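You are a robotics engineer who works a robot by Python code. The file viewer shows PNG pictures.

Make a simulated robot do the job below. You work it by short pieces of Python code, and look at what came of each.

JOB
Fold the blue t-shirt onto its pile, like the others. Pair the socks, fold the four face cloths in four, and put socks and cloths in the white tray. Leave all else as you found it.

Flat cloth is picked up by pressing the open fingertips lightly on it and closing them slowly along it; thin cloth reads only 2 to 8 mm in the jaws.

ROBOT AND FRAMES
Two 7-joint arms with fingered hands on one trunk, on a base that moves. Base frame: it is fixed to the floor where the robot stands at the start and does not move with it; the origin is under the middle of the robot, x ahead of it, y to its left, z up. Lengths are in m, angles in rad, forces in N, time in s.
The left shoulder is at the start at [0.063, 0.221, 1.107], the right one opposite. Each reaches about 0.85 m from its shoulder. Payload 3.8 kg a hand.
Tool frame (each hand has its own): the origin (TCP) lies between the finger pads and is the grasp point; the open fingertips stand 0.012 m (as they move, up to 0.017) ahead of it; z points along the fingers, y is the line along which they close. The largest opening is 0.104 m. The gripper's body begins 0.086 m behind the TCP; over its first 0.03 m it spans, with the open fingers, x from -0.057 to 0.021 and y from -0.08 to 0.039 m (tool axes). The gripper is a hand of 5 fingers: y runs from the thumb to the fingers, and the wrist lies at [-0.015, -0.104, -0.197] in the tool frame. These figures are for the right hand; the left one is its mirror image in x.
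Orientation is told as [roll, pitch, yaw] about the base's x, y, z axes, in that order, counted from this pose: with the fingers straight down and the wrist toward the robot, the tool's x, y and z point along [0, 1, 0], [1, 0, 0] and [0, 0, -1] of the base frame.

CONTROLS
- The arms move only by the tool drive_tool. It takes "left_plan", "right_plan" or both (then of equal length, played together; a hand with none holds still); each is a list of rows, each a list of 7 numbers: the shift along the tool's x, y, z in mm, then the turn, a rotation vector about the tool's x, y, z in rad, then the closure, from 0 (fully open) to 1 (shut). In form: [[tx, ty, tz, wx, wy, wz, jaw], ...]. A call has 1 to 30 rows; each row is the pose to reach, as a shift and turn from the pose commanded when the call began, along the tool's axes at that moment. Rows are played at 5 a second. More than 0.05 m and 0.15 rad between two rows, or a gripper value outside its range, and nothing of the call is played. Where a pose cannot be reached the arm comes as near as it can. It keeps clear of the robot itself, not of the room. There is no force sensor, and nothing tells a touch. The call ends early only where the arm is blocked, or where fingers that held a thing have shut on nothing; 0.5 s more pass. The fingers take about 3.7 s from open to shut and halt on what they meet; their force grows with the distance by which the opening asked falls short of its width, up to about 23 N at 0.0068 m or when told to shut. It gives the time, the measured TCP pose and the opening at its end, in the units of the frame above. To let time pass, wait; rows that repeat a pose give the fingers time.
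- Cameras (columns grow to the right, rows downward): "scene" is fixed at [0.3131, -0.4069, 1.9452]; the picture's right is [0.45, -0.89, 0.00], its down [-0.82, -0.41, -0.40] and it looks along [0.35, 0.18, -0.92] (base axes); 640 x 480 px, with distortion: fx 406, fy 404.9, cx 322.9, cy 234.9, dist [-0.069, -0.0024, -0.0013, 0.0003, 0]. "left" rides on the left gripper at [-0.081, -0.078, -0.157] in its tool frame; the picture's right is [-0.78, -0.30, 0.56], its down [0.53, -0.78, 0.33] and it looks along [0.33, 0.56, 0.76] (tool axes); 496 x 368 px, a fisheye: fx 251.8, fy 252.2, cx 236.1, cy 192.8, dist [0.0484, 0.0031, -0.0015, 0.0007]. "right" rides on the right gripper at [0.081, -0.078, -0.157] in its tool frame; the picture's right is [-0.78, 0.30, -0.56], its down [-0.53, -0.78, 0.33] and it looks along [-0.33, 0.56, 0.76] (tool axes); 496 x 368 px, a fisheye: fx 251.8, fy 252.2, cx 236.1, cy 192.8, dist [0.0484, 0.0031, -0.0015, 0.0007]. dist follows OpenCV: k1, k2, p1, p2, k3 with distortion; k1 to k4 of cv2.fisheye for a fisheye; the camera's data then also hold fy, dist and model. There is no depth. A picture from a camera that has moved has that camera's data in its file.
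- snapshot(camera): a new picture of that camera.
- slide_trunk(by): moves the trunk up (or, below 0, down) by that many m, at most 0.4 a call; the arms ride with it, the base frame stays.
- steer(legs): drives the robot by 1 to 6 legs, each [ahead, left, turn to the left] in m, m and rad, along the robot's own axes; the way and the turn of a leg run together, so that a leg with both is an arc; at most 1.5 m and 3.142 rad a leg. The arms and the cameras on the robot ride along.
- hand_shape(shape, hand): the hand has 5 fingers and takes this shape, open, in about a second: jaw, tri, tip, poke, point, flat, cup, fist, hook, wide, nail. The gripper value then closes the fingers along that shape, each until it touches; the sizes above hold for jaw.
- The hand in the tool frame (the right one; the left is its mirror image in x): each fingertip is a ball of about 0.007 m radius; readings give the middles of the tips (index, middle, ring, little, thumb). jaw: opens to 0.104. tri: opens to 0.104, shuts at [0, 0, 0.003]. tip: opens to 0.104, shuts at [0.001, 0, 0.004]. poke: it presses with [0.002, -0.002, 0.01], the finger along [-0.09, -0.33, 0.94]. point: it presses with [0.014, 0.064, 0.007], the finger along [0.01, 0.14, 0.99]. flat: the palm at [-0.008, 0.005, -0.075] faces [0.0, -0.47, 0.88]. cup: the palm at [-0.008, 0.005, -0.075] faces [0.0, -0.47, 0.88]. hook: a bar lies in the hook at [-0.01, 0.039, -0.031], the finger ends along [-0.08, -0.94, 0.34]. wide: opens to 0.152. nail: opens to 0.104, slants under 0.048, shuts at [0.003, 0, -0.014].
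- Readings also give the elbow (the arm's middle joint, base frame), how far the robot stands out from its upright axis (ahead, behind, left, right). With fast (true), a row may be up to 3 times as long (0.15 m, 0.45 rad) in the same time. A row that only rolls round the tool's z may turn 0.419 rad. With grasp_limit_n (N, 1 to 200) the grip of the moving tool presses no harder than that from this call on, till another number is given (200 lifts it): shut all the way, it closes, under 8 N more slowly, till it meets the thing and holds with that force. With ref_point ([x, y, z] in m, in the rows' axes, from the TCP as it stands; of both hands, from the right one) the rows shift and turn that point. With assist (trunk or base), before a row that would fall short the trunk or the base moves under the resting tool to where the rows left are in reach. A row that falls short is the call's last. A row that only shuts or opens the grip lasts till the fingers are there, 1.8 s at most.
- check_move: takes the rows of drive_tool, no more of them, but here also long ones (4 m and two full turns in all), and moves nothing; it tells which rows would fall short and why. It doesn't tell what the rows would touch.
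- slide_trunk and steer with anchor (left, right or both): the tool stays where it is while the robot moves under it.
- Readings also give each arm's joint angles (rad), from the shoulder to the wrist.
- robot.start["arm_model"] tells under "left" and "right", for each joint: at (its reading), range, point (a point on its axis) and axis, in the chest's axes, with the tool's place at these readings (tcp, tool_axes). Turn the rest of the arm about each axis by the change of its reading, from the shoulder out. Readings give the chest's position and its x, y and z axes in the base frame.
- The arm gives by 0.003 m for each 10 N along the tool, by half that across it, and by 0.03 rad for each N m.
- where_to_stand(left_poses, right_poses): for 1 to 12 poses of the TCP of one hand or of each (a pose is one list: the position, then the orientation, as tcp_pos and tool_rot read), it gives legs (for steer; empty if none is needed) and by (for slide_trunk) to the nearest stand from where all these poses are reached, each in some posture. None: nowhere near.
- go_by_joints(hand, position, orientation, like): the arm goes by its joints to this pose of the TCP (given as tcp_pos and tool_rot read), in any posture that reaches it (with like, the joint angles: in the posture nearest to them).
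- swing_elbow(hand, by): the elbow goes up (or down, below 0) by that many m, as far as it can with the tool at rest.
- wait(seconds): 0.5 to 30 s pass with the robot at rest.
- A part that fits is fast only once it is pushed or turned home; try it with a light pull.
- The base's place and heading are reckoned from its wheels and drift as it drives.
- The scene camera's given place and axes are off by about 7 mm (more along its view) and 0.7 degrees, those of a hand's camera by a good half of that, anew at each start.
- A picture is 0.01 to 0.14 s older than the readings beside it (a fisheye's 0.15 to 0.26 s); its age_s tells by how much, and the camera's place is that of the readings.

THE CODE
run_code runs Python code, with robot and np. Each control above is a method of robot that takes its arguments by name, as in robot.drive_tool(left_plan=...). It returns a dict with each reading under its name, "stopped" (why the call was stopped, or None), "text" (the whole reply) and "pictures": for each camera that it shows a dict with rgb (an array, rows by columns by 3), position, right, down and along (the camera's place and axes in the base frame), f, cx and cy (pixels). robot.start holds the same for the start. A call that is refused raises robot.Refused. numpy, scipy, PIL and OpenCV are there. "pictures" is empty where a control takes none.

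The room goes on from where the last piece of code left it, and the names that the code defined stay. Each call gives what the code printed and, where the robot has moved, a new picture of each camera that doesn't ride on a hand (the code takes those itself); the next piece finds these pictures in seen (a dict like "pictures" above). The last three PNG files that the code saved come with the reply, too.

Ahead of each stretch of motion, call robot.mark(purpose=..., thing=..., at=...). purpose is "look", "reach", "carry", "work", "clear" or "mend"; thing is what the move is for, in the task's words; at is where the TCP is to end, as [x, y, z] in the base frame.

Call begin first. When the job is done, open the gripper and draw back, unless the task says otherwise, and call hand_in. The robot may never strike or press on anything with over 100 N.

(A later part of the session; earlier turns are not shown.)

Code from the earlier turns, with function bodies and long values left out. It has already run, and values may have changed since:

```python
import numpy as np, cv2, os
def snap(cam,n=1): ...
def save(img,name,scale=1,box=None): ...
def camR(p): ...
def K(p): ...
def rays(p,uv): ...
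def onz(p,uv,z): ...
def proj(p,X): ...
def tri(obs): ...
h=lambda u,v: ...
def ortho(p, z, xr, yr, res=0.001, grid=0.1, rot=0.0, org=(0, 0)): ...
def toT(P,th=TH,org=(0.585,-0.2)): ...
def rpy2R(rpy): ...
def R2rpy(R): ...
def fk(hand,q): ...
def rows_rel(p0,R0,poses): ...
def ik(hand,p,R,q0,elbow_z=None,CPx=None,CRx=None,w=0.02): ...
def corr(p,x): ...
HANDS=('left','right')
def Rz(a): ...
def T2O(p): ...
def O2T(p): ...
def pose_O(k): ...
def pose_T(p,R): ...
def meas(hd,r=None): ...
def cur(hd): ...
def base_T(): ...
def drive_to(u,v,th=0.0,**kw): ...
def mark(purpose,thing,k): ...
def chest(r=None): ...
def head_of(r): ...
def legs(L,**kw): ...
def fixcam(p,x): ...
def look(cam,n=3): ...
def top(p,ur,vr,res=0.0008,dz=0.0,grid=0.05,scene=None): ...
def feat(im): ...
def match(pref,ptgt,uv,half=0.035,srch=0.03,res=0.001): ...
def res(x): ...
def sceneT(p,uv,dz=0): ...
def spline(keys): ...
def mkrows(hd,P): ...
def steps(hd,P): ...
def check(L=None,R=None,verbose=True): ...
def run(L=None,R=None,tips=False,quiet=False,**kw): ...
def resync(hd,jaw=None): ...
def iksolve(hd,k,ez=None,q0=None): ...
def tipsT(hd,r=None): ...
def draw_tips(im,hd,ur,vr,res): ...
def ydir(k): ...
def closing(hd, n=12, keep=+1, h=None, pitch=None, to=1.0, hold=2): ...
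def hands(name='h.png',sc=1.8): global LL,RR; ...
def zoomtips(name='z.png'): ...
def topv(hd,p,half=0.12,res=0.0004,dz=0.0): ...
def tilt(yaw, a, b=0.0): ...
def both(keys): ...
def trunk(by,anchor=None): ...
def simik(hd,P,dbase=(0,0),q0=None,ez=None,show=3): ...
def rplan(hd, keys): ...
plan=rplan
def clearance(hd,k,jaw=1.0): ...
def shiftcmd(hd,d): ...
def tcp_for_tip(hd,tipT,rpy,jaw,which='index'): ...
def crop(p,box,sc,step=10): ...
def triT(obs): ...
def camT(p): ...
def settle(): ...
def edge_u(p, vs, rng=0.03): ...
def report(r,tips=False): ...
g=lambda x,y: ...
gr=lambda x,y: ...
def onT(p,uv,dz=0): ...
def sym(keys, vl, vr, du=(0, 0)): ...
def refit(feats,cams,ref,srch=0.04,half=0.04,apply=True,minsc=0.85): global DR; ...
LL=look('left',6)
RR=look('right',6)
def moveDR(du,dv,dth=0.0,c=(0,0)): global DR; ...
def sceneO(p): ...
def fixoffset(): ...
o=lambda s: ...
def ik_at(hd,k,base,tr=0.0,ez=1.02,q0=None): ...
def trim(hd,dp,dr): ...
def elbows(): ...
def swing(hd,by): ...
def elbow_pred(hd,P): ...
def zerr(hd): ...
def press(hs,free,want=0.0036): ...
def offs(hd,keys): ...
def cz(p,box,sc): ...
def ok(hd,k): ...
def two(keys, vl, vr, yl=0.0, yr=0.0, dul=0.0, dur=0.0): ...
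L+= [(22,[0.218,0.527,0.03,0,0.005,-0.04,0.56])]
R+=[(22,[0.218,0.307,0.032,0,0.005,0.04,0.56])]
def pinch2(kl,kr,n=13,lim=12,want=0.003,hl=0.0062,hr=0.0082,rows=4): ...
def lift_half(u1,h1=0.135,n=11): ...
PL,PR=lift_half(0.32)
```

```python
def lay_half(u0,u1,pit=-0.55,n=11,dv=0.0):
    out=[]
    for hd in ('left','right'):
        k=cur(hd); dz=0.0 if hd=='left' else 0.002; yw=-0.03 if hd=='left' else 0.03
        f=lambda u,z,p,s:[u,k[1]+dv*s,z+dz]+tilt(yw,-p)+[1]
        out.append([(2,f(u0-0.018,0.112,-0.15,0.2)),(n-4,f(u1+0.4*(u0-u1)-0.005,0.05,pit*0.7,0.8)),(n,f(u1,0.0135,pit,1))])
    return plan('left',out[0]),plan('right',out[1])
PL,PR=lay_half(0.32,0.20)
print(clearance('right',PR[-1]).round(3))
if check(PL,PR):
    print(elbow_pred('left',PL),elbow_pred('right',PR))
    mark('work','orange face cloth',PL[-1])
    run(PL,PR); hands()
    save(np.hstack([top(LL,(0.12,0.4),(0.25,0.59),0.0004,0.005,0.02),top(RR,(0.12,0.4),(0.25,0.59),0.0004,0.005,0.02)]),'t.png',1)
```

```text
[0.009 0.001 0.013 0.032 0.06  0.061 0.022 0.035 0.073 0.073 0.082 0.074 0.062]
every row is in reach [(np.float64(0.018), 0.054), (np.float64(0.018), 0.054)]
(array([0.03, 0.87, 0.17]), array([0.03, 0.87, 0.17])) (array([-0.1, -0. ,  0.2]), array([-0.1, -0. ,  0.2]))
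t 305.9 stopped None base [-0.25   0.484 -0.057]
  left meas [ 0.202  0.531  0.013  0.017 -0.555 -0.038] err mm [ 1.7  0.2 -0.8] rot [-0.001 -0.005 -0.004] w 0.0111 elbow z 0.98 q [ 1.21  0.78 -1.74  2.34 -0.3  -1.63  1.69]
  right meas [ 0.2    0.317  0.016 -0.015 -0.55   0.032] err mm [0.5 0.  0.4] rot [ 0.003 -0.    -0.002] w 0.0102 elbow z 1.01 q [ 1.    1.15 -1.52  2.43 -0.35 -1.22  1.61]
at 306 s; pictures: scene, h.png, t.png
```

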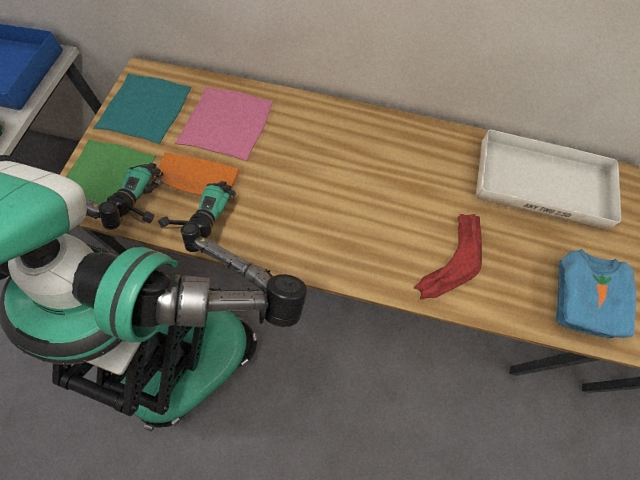

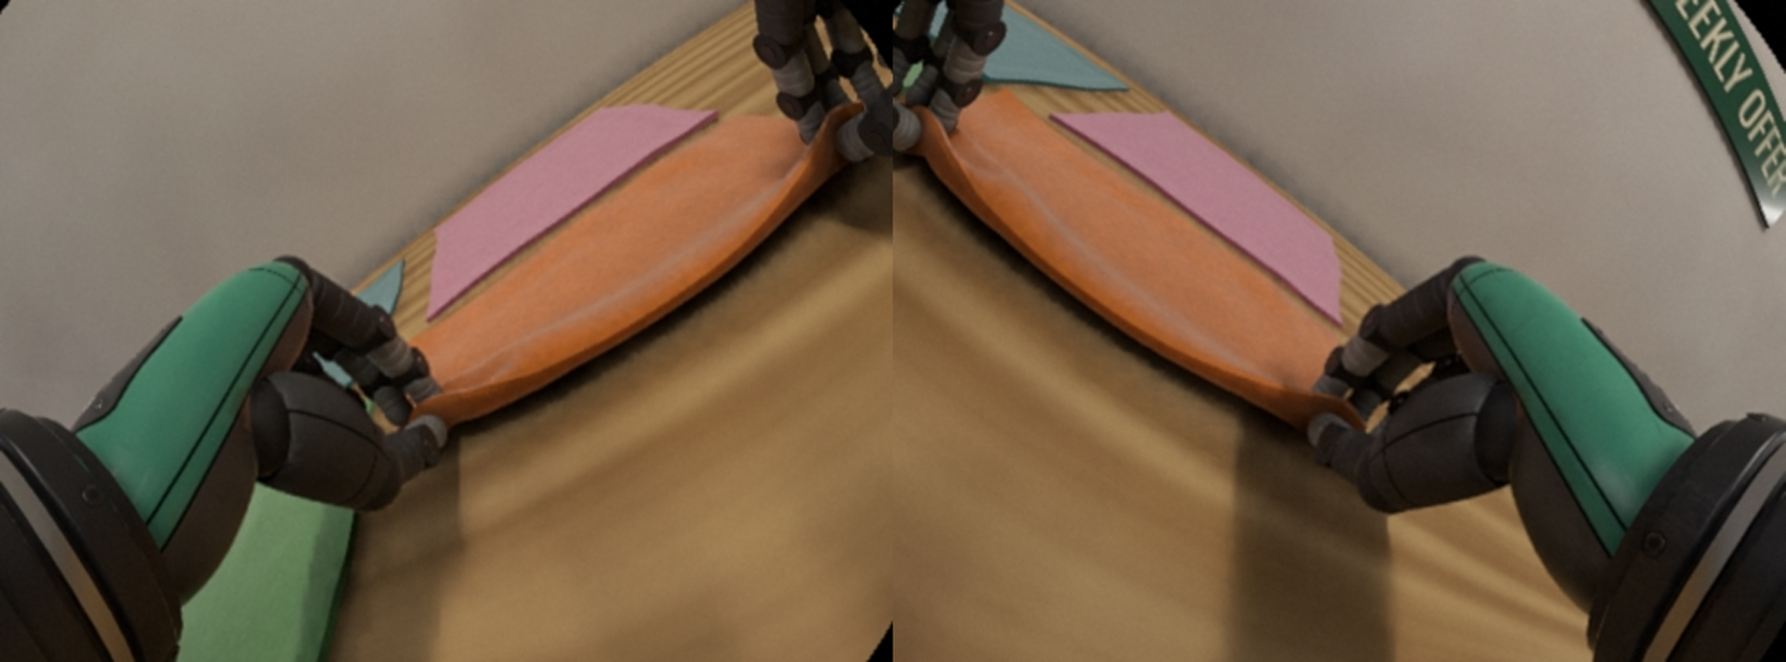

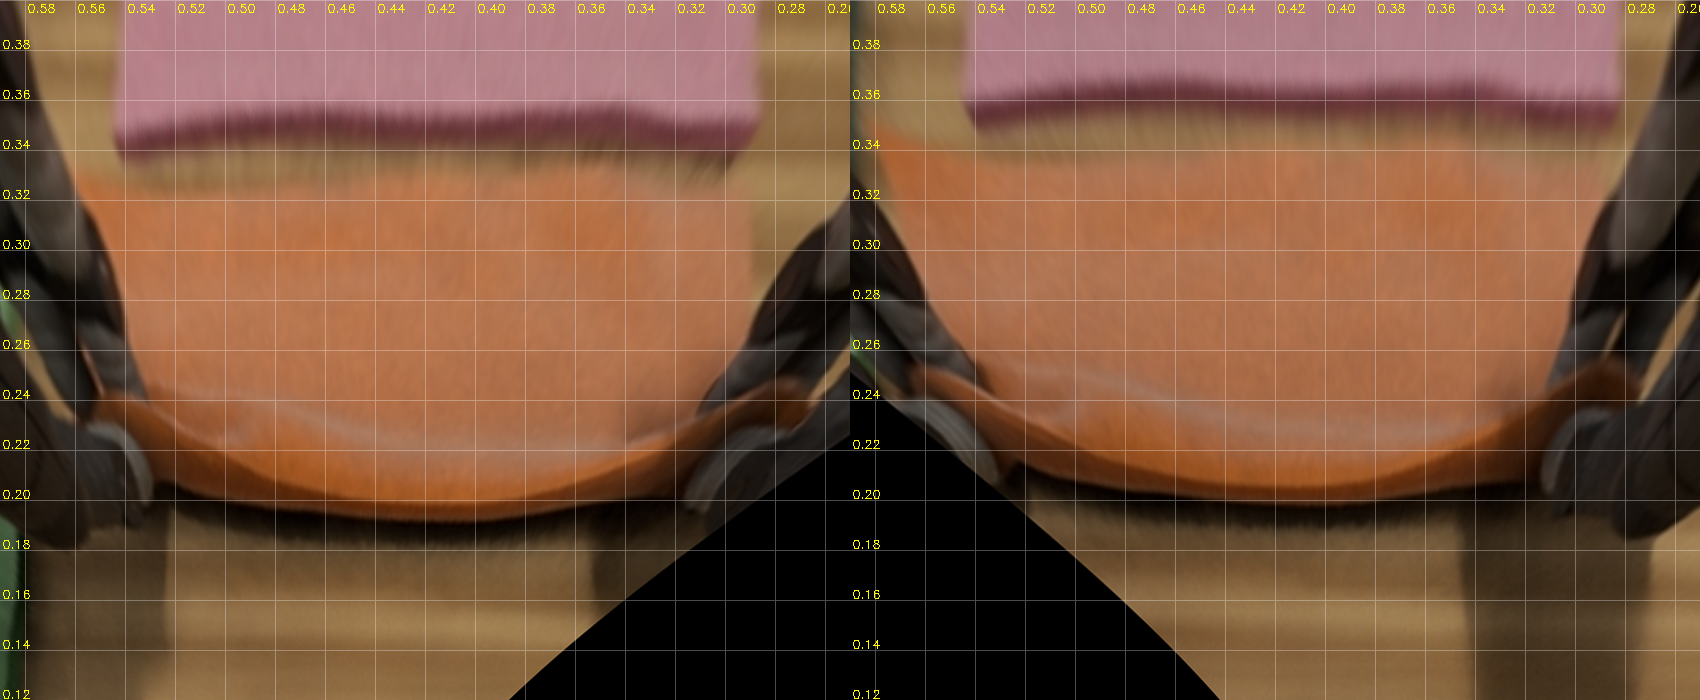

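```python
kl,kr=cur('left'),cur('right')
L=[(6,[0.197,kl[1],0.0225]+tilt(-0.03,0.55)+[0.68]),(10,[0.19,kl[1]+0.01,0.065]+tilt(-0.1,0.3)+[0.6]),(16,[0.2,0.63,0.11]+tilt(-0.5,0.05)+[0.56]),(22,[0.2,0.66,0.11]+tilt(-0.7,0.0)+[0.56])]
R=[(6,[0.198,kr[1],0.0245]+tilt(0.05,0.55)+[0.68]),(10,[0.2,kr[1]-0.002,0.065]+tilt(0.25,0.3)+[0.55]),(16,[0.235,0.38,0.075]+tilt(1.0,0.1)+[0.46]),(22,[0.255,0.424,0.04,0,0.005,1.57,0.46])]
PL,PR=plan('left',L),plan('right',R)
k=PR[-1].copy(); k[2]=0.01
if check(np.vstack([PL,PL[-1]]),np.vstack([PR,k])):
    print(elbow_pred('left',PL),elbow_pred('right',PR))
    mark('reach','orange face cloth',PR[-1])
    run(PL,PR); hands()
    save(np.hstack([top(LL,(0.12,0.4),(0.25,0.59),0.0004,0.005,0.02),draw_tips(top(RR,(0.12,0.4),(0.25,0.59),0.0004,0.005,0.02),'right',(0.12,0.4),(0.25,0.59),0.0004)]),'t.png',1)
```

```text
every row is in reach [(np.float64(0.021), 0.089), (np.float64(0.03), 0.142)]
(array([0.03, 0.87, 0.18]), array([-0.09,  0.98,  0.29])) (array([-0.11, -0.  ,  0.2 ]), array([0.03, 0.09, 0.23]))
t 310.8 stopped None base [-0.25   0.484 -0.057]
  left meas [ 0.202  0.661  0.109  0.007  0.    -0.701] err mm [ 1.9  0.6 -0.7] rot [ 0.005 -0.005 -0.001] w 0.0449 elbow z 1.1 q [ 1.49  1.43 -1.27  2.31  1.39 -0.99  0.27]
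  right meas [0.255 0.424 0.04  0.002 0.002 1.568] err mm [ 0.5 -0.2 -0.2] rot [ 0.003  0.002 -0.002] w 0.0548 elbow z 1.05 q [ 1.5   0.66 -1.41  1.59  1.82 -1.1  -0.82]
at 311 s; pictures: scene, h.png, t.png
```

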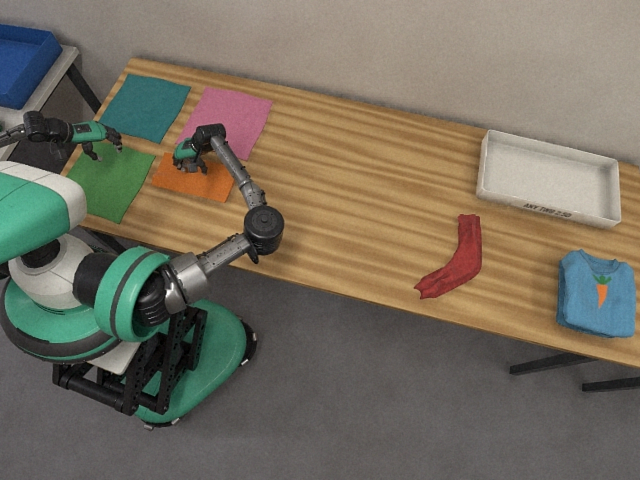

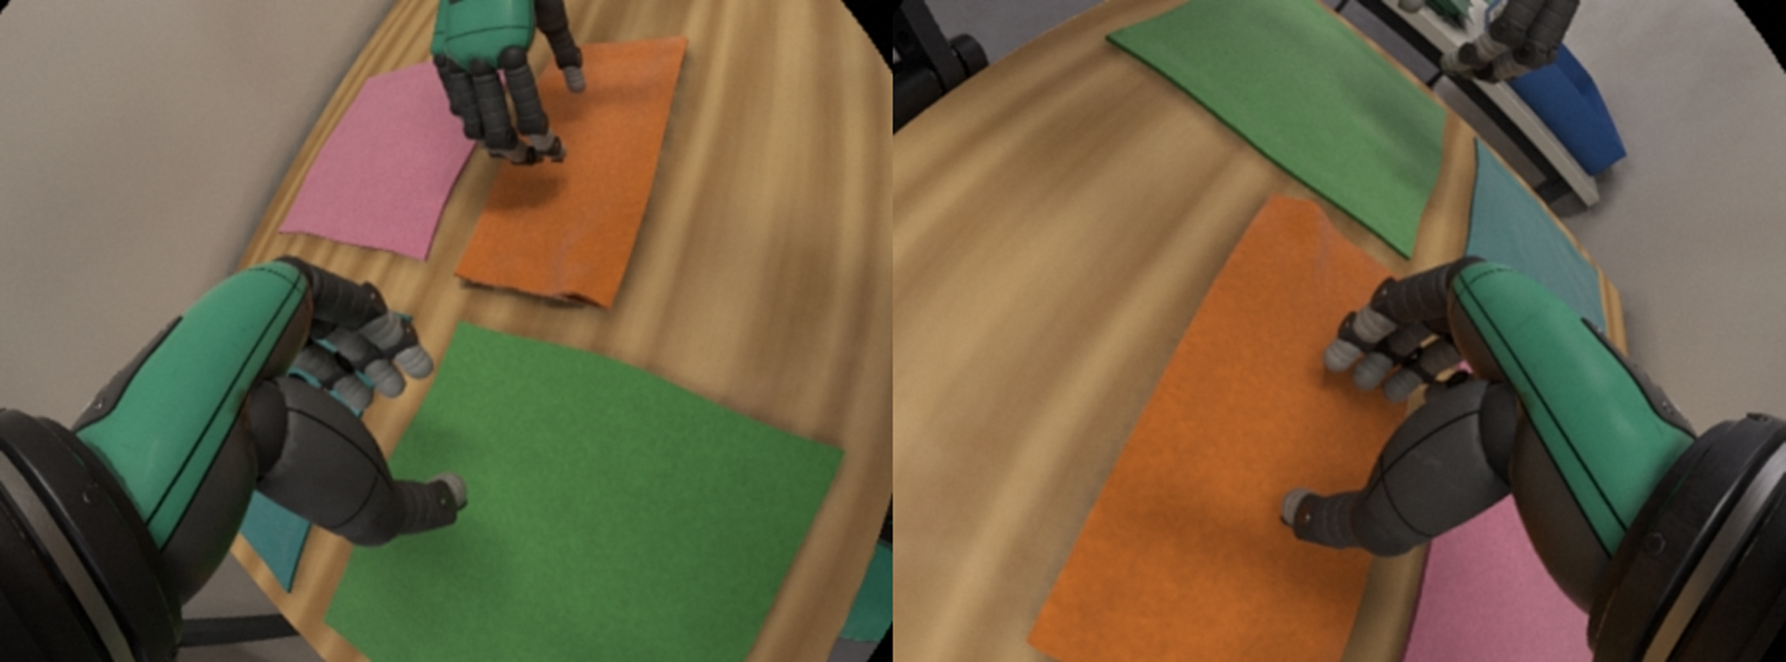

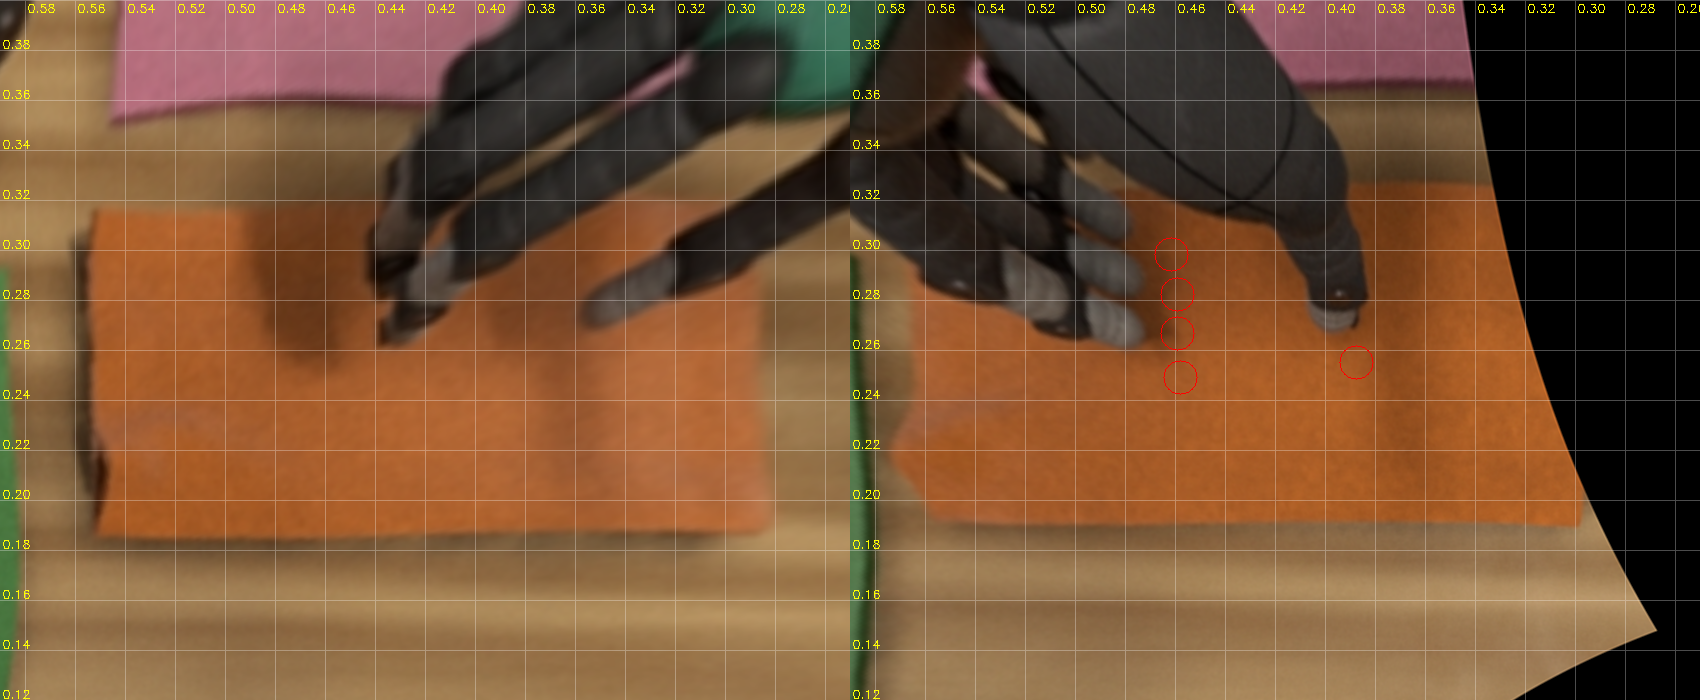

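```python
free={'right':zerr('right')}
k=cur('right'); k[:3]=[0.253,0.4255,0.0105]; k1=k.copy(); k1[2]=0.021
run(None,plan('right',[(2,k1),(5,k)]),quiet=True)
print(meas('right'),zerr('right'))
press(['right'],free,0.004)
run(None,closing('right',15,0),tips=True,grasp_limit_n=14)
hands()
```

```text
[ 0.254  0.426  0.015 -0.004 -0.002  1.566] 0.004100561071031628
pressed {'right': (np.float64(0.0146), np.float64(0.0043))}
t 316.9 stopped None base [-0.25   0.484 -0.057]
  left meas [ 0.201  0.661  0.109  0.007  0.    -0.699] err mm [ 0.8  1.1 -0.6] rot [ 0.005 -0.005  0.001] w 0.0449 elbow z 1.1 q [ 1.49  1.43 -1.27  2.31  1.39 -0.99  0.27]
    tips [[-0.006, 0.0303, 0.0043], [0.0114, 0.0291, 0.0041], [0.0278, 0.0306, 0.0003], [0.0431, 0.0325, -0.0118], [0.001, -0.0303, 0.0033]]
  right meas [ 0.254  0.427  0.015 -0.004 -0.003  1.566] err mm [0.8 1.3 4.6] rot [ 0.008 -0.004 -0.004] w 0.0113 elbow z 1.03 q [ 1.45  0.65 -1.42  1.58  1.79 -1.06 -0.84]
    tips [[0.0073, 0.0136, 0.0032], [-0.0112, 0.0128, 0.0039], [-0.0274, 0.0095, 0.0008], [-0.0436, 0.0105, -0.0113], [0.0009, -0.007, 0.0009]]
at 317 s; pictures: scene, h.png
```

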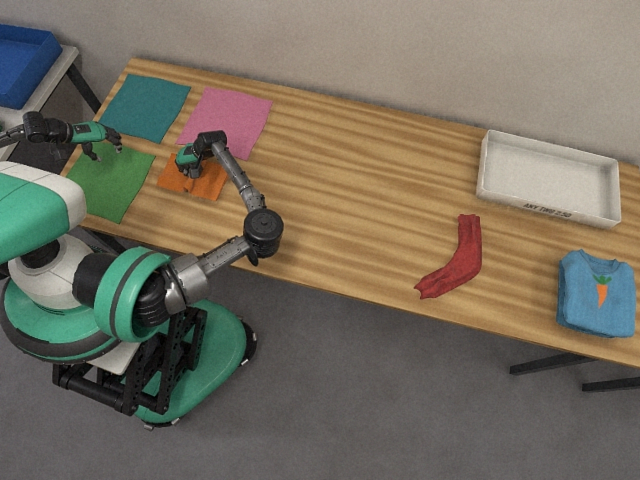

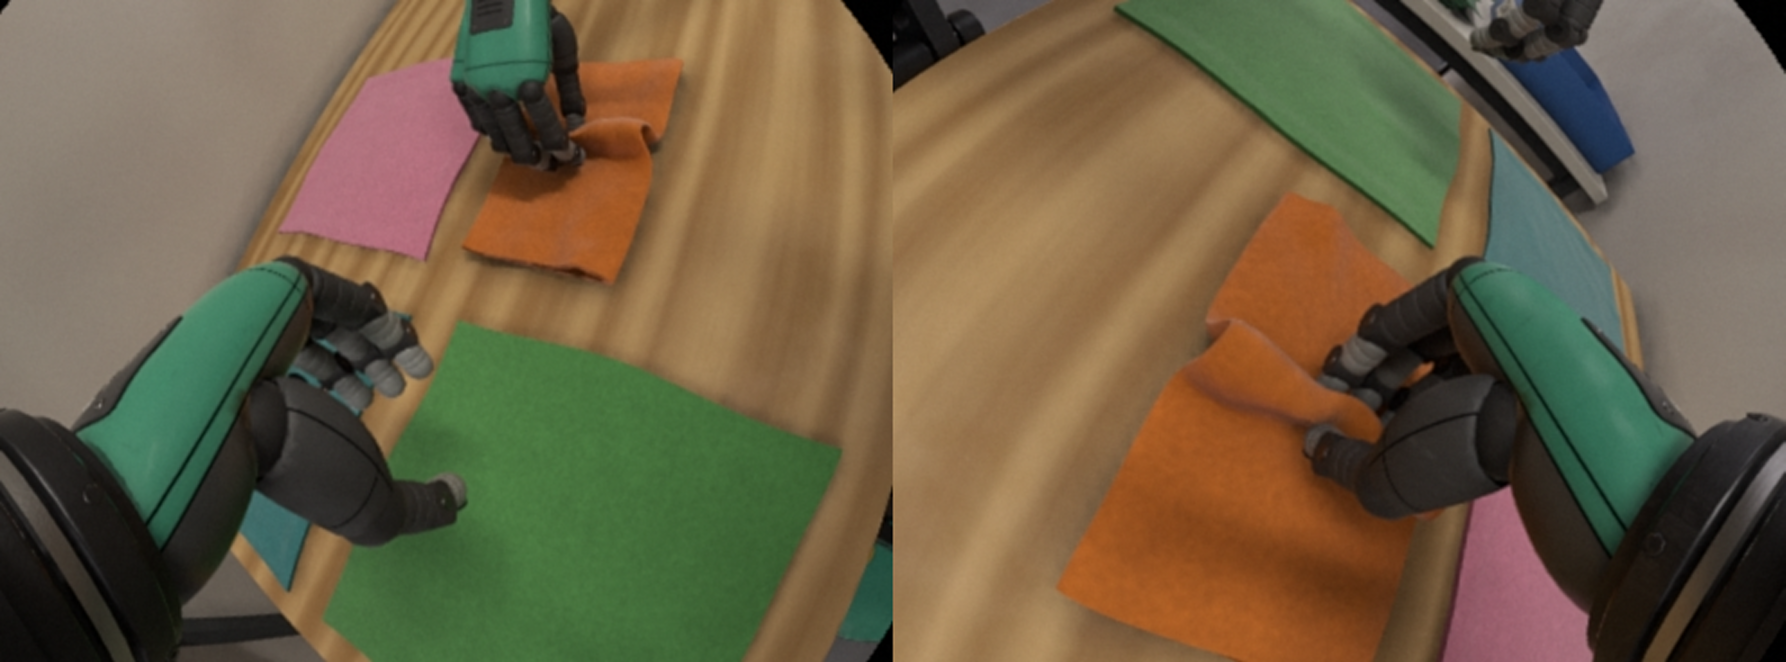

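```python
k=cur('right'); a=k.copy(); a[2]+=0.008
PR=plan('right',[(2,a),(8,[0.26,0.41,0.12,0,0,1.5,1]),(14,[0.29,0.22,0.145]+tilt(0.75,0.05)+[1]),(21,[0.32,-0.04,0.14]+tilt(0.0,0.1)+[1])])
PL=plan('left',[(8,cur('left')),(21,[0.3,0.50,0.12]+tilt(-0.6,0.1)+[0.56])])
P2=np.vstack([PR,[[0.30,-0.04,0.11,0,-0.15,0,1],[0.27,-0.04,0.08,0,-0.28,0,1],[0.24,-0.04,0.05,0,-0.4,0,1],[0.2,-0.04,0.018,0,-0.55,0,1]]])
check(None,P2); check(PL,PR)
print(elbow_pred('right',P2))
```

```text
every row is in reach [(np.float64(0.051), 0.158)]
every row is in reach [(np.float64(0.022), 0.016), (np.float64(0.05), 0.158)]
(array([0.03, 0.09, 0.23]), array([-0.27, -0.02,  0.31]))
at 317 s; pictures: scene
```

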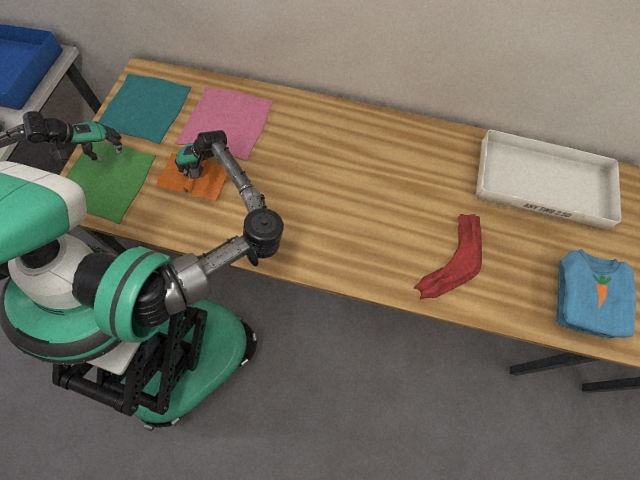

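```python
PR=plan('right',[(2,a),(9,[0.26,0.41,0.12,0,0,1.5,1]),(17,[0.29,0.22,0.145]+tilt(0.75,0.05)+[1]),(26,[0.32,-0.04,0.14]+tilt(0.0,0.1)+[1])])
PL=plan('left',[(10,cur('left')),(26,[0.36,0.52,0.10]+tilt(-0.4,0.05)+[0.56])])
if check(PL,PR):
    mark('work','orange face cloth',PR[-1])
    run(PL,PR); hands(); SS=look('scene',3); save(cz(SS,(240,110,400,250),5),'z.png',1)
```

```text
every row is in reach [(np.float64(0.02), 0.028), (np.float64(0.039), 0.119)]
t 322.6 stopped None base [-0.25   0.484 -0.057]
  left meas [ 0.362  0.521  0.1    0.023 -0.043 -0.403] err mm [ 1.7  0.6 -0.3] rot [ 0.004  0.001 -0.003] w 0.0449 elbow z 1.07 q [ 1.59  0.67 -1.39  1.7   0.99 -1.14  0.74]
  right meas [ 0.32  -0.041  0.139  0.002 -0.099 -0.001] err mm [-0.1 -0.7 -0.6] rot [ 0.002  0.001 -0.001] w 0.0106 elbow z 1.1 q [ 1.62  1.38 -1.34  1.44  1.53 -0.92 -0.  ]
at 324 s; pictures: scene, h.png, z.png
```

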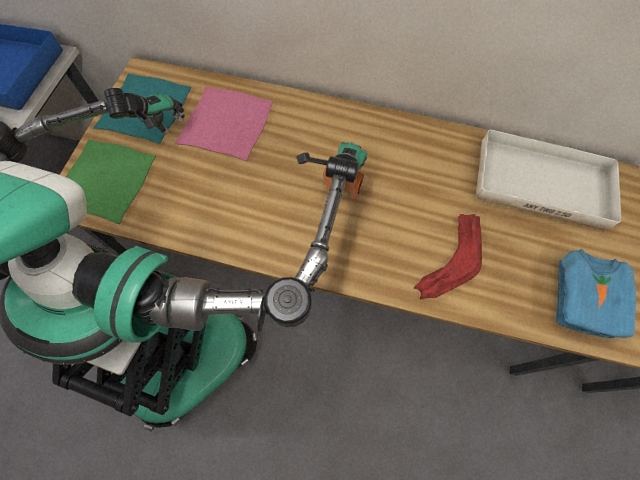

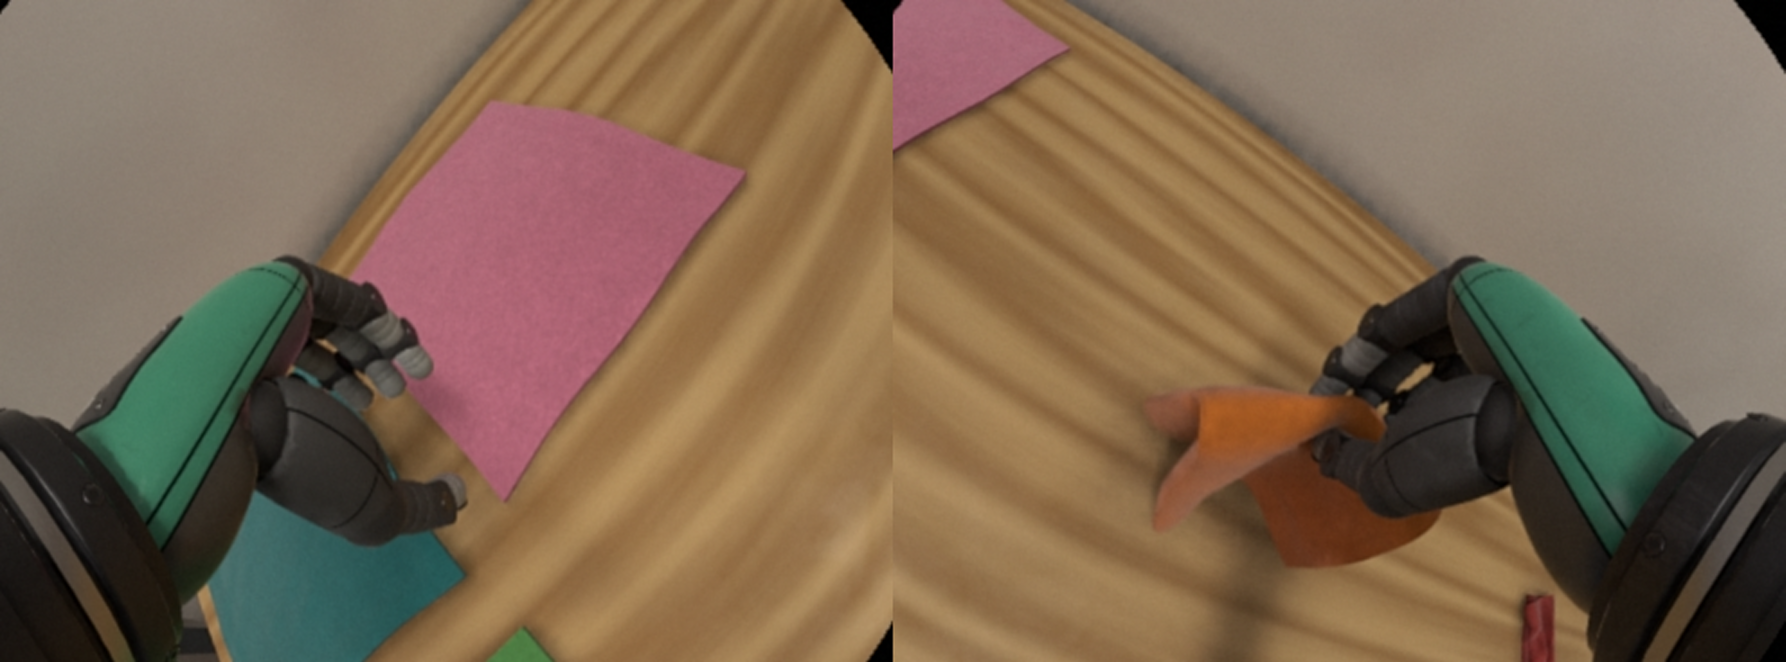

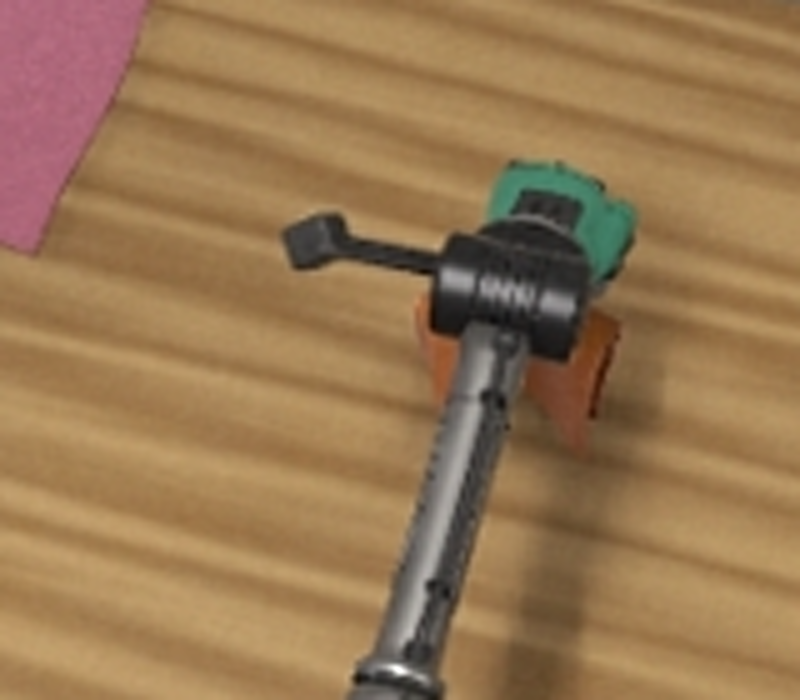

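```python
So=sceneO(SS)
print(triT([(So,(240+585/5,110+455/5)),(RR,gr(1290,566))]))
for z in (0.01,0.02,0.03,0.04): print(z,onT(RR,[gr(1158,531),gr(1290,566),gr(1146,402)],z).round(3).tolist())
for z in (0.12,0.13,0.14): print(z,onT(RR,[gr(1200,400)],z).round(3).tolist())
save(cz(look('right',6),(110,170,330,340),5),'z.png',1)
```

```text
(array([ 0.283, -0.103,  0.039]), [0.0014, 0.0014])
0.01 [[0.277, -0.027, 0.01], [0.291, -0.121, 0.01], [0.348, 0.014, 0.01]]
0.02 [[0.276, -0.025, 0.02], [0.289, -0.115, 0.02], [0.344, 0.015, 0.02]]
0.03 [[0.274, -0.022, 0.03], [0.287, -0.109, 0.03], [0.339, 0.016, 0.03]]
0.04 [[0.272, -0.02, 0.04], [0.284, -0.103, 0.04], [0.335, 0.017, 0.04]]
0.12 [[0.313, 0.004, 0.12]]
0.13 [[0.308, 0.006, 0.13]]
0.14 [[0.303, 0.008, 0.14]]
at 324 s; pictures: z.png
```

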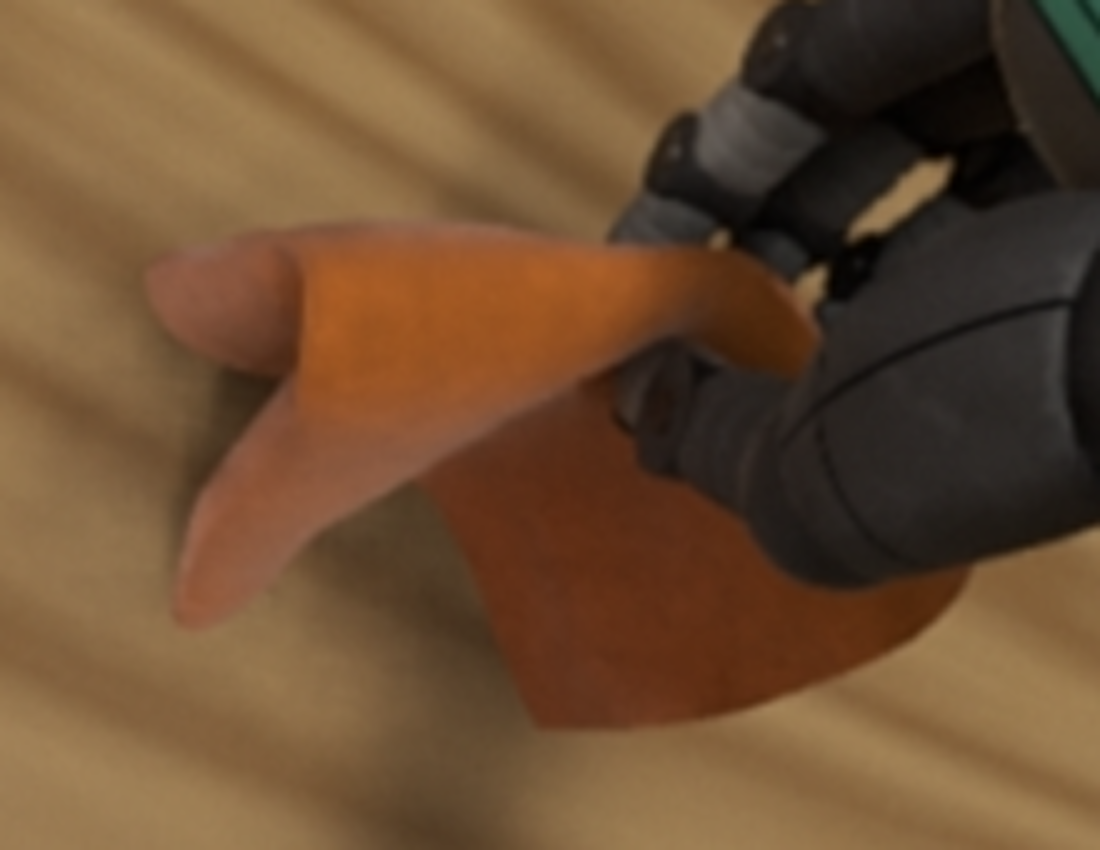

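```python
PR=plan('right',[(5,[0.2,-0.04,0.135,0,0.0,0,1]),(7,[0.215,-0.04,0.112,0,0.1,0,1]),(12,[0.28,-0.04,0.055,0,0.33,0,1]),(16,[0.325,-0.04,0.019,0,0.5,0,1])])
print(clearance('right',PR[-1]).round(3))
if check(None,PR):
    print(elbow_pred('right',PR))
    mark('work','orange face cloth',PR[-1])
    run(None,PR); hands(); SS=look('scene',3); save(cz(SS,(240,110,400,250),5),'z.png',1)
```

```text
[0.005 0.012 0.008 0.011 0.03  0.03  0.052 0.09  0.063 0.063 0.169 0.187 0.139]
every row is in reach [(np.float64(0.036), 0.056)]
(array([0.03, 0.07, 0.27]), array([0.03, 0.07, 0.27]))
t 327.5 stopped None base [-0.25   0.484 -0.057]
  left meas [ 0.361  0.521  0.1    0.023 -0.043 -0.403] err mm [ 1.1  0.6 -0.3] rot [ 0.004  0.001 -0.003] w 0.0449 elbow z 1.07 q [ 1.6   0.67 -1.39  1.7   0.99 -1.14  0.74]
  right meas [ 0.324 -0.04   0.02   0.007  0.501  0.002] err mm [-0.7 -0.2  1.2] rot [ 0.006  0.001 -0.002] w 0.007 elbow z 1.07 q [ 1.61  0.72 -1.42  0.45  1.52 -1.36 -0.34]
at 327 s; pictures: scene, h.png, z.png
```

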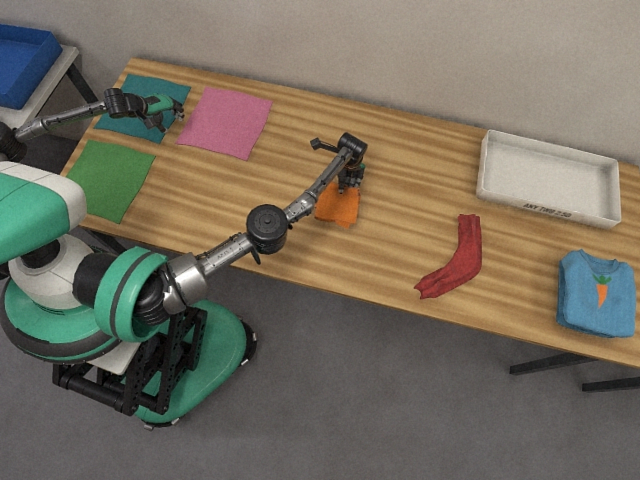

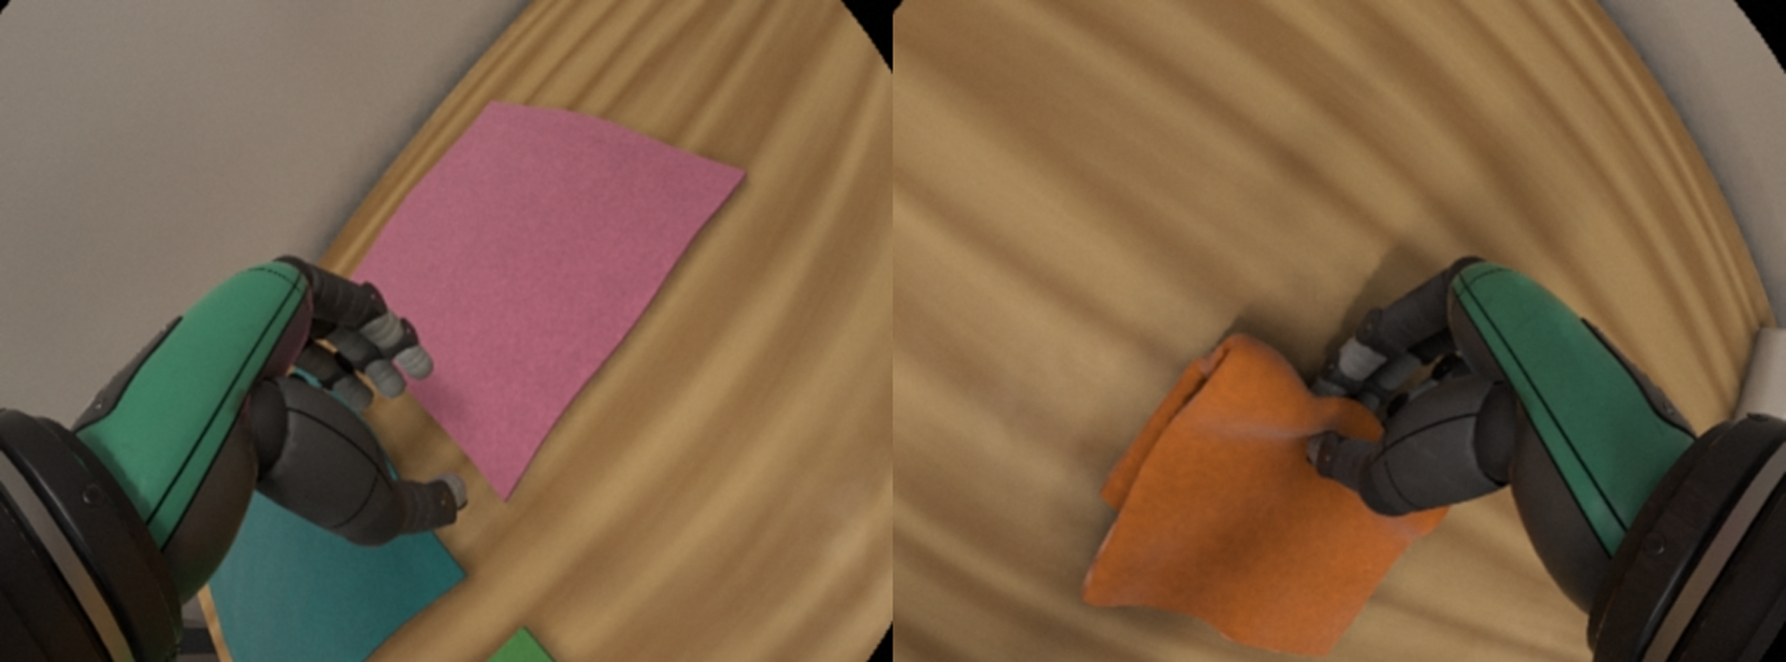

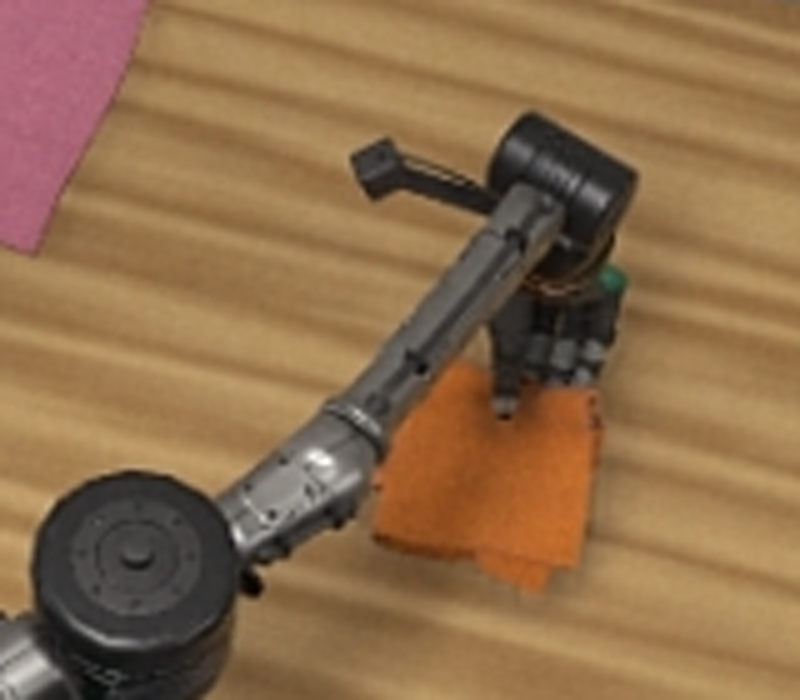

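```python
print(base_T(),cur('left').round(3),cur('right').round(3),meas('right').round(3))
RR=look('right',6); SS=look('scene',6)
save(np.hstack([draw_tips(top(RR,(0.16,0.4),(-0.15,0.08),0.0003,0.01,0.02),'right',(0.16,0.4),(-0.15,0.08),0.0003),top(SS,(0.16,0.4),(-0.15,0.08),0.0003,0.01,0.02)]),'t.png',1)
save(cz(RR,(90,170,330,368),5),'z.png',1)
```

```text
[-0.25   0.484 -0.057] [ 0.36   0.52   0.1    0.019 -0.046 -0.4    0.56 ] [ 0.325 -0.04   0.019  0.     0.5    0.     1.   ] [ 0.324 -0.04   0.02   0.007  0.501  0.002]
at 327 s; pictures: t.png, z.png
```

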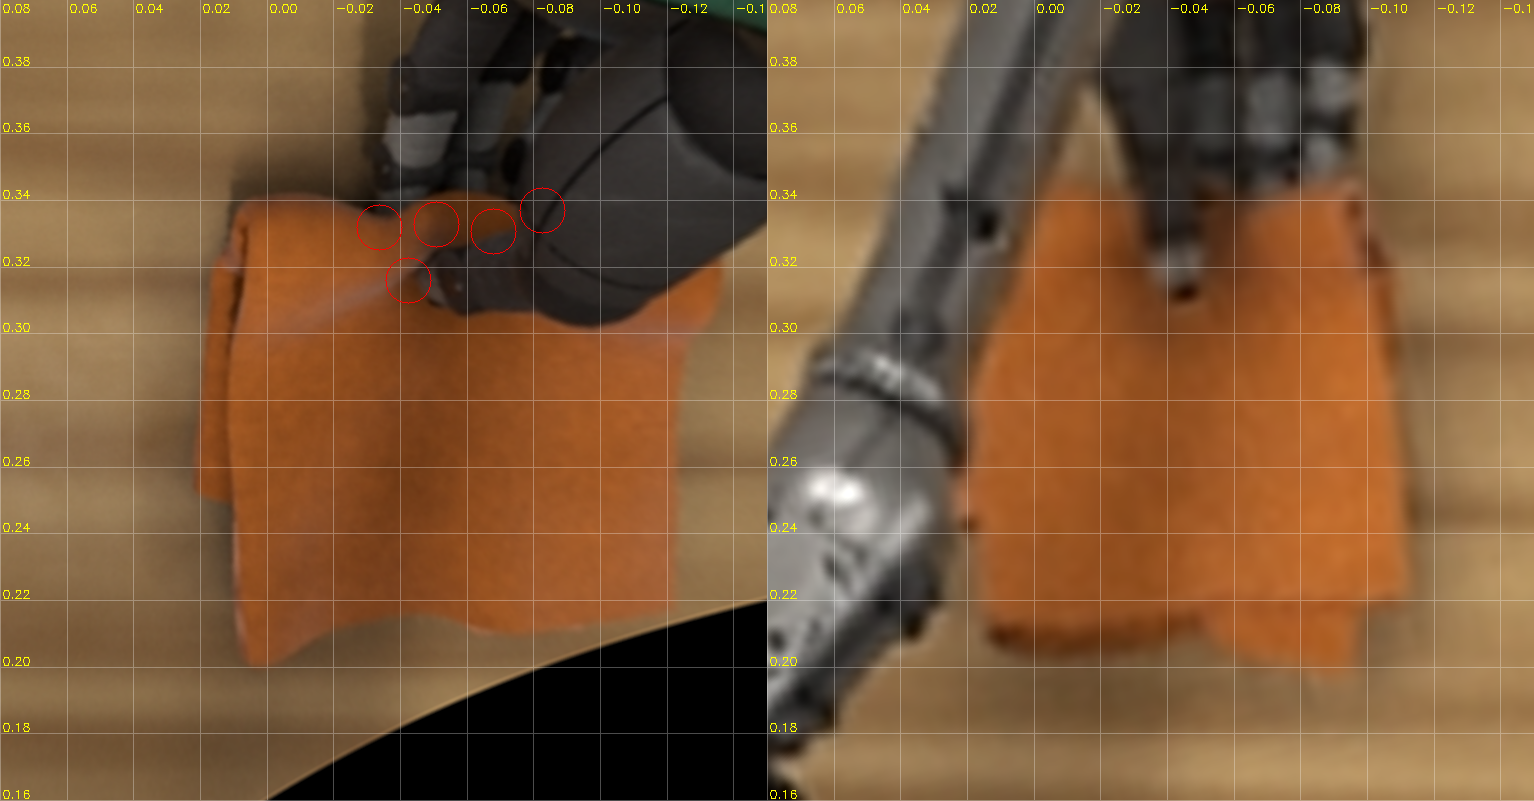

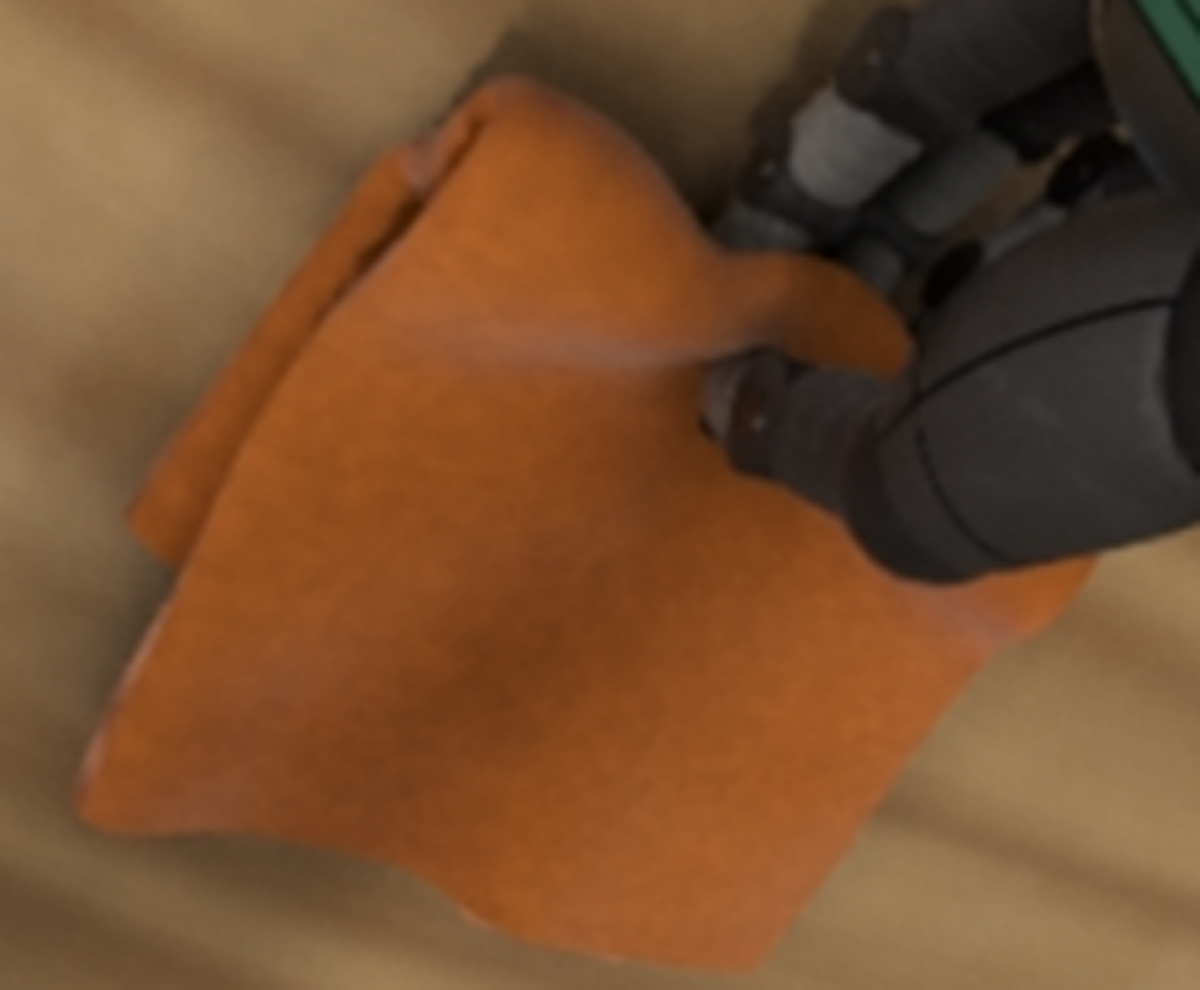

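```python
R=[(7,[0.328,-0.04,0.0305,0,0.47,0,0.6]),(9,[0.338,-0.04,0.034,0,0.38,0,0.56]),(12,[0.345,-0.025,0.08,0,0.25,0,0.56]),(19,[0.43,0.2,0.09,0,0.03,0.05,0.56]),(25,[0.485,0.303,0.035,0,0.005,0.03,0.56])]
L=[(12,cur('left')),(25,[0.485,0.519,0.033,0,0.005,-0.03,0.56])]
PL,PR=plan('left',L),plan('right',R)
kl=PL[-1].copy(); kl[2]=0.006; kr=PR[-1].copy(); kr[2]=0.008; kl[0]=kr[0]=0.495
if check(np.vstack([PL,kl]),np.vstack([PR,kr])):
    print(elbow_pred('left',PL),elbow_pred('right',PR))
    mark('reach','pink face cloth',PR[-1])
    run(PL,PR); hands()
    ur,vr=(0.33,0.67),(0.24,0.58)
    save(np.hstack([draw_tips(top(LL,ur,vr,0.0004,0.003,0.02),'left',ur,vr,0.0004),draw_tips(top(RR,ur,vr,0.0004,0.003,0.02),'right',ur,vr,0.0004)]),'t.png',1)
    SS=look('scene',3); save(cz(SS,(280,150,400,250),7),'z.png',1)
```

```text
every row is in reach [(np.float64(0.029), 0.043), (np.float64(0.043), 0.054)]
(array([0.11, 0.73, 0.25]), array([0.11, 0.73, 0.25])) (array([0.08, 0.17, 0.26]), array([0.08, 0.17, 0.26]))
t 332.9 stopped None base [-0.25   0.484 -0.057]
  left meas [ 0.486  0.519  0.033 -0.002  0.002 -0.034] err mm [1.4 0.3 0. ] rot [-0.002 -0.003 -0.004] w 0.0449 elbow z 1.05 q [ 1.55  0.23 -1.39  0.89  0.9  -1.05  0.78]
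  right meas [0.485 0.302 0.035 0.002 0.005 0.027] err mm [ 0.5 -0.9 -0.4] rot [ 0.002  0.    -0.003] w 0.0439 elbow z 1.06 q [ 1.59  0.37 -1.47  0.88  1.11 -0.93  0.55]
at 333 s; pictures: scene, h.png, t.png, z.png
```

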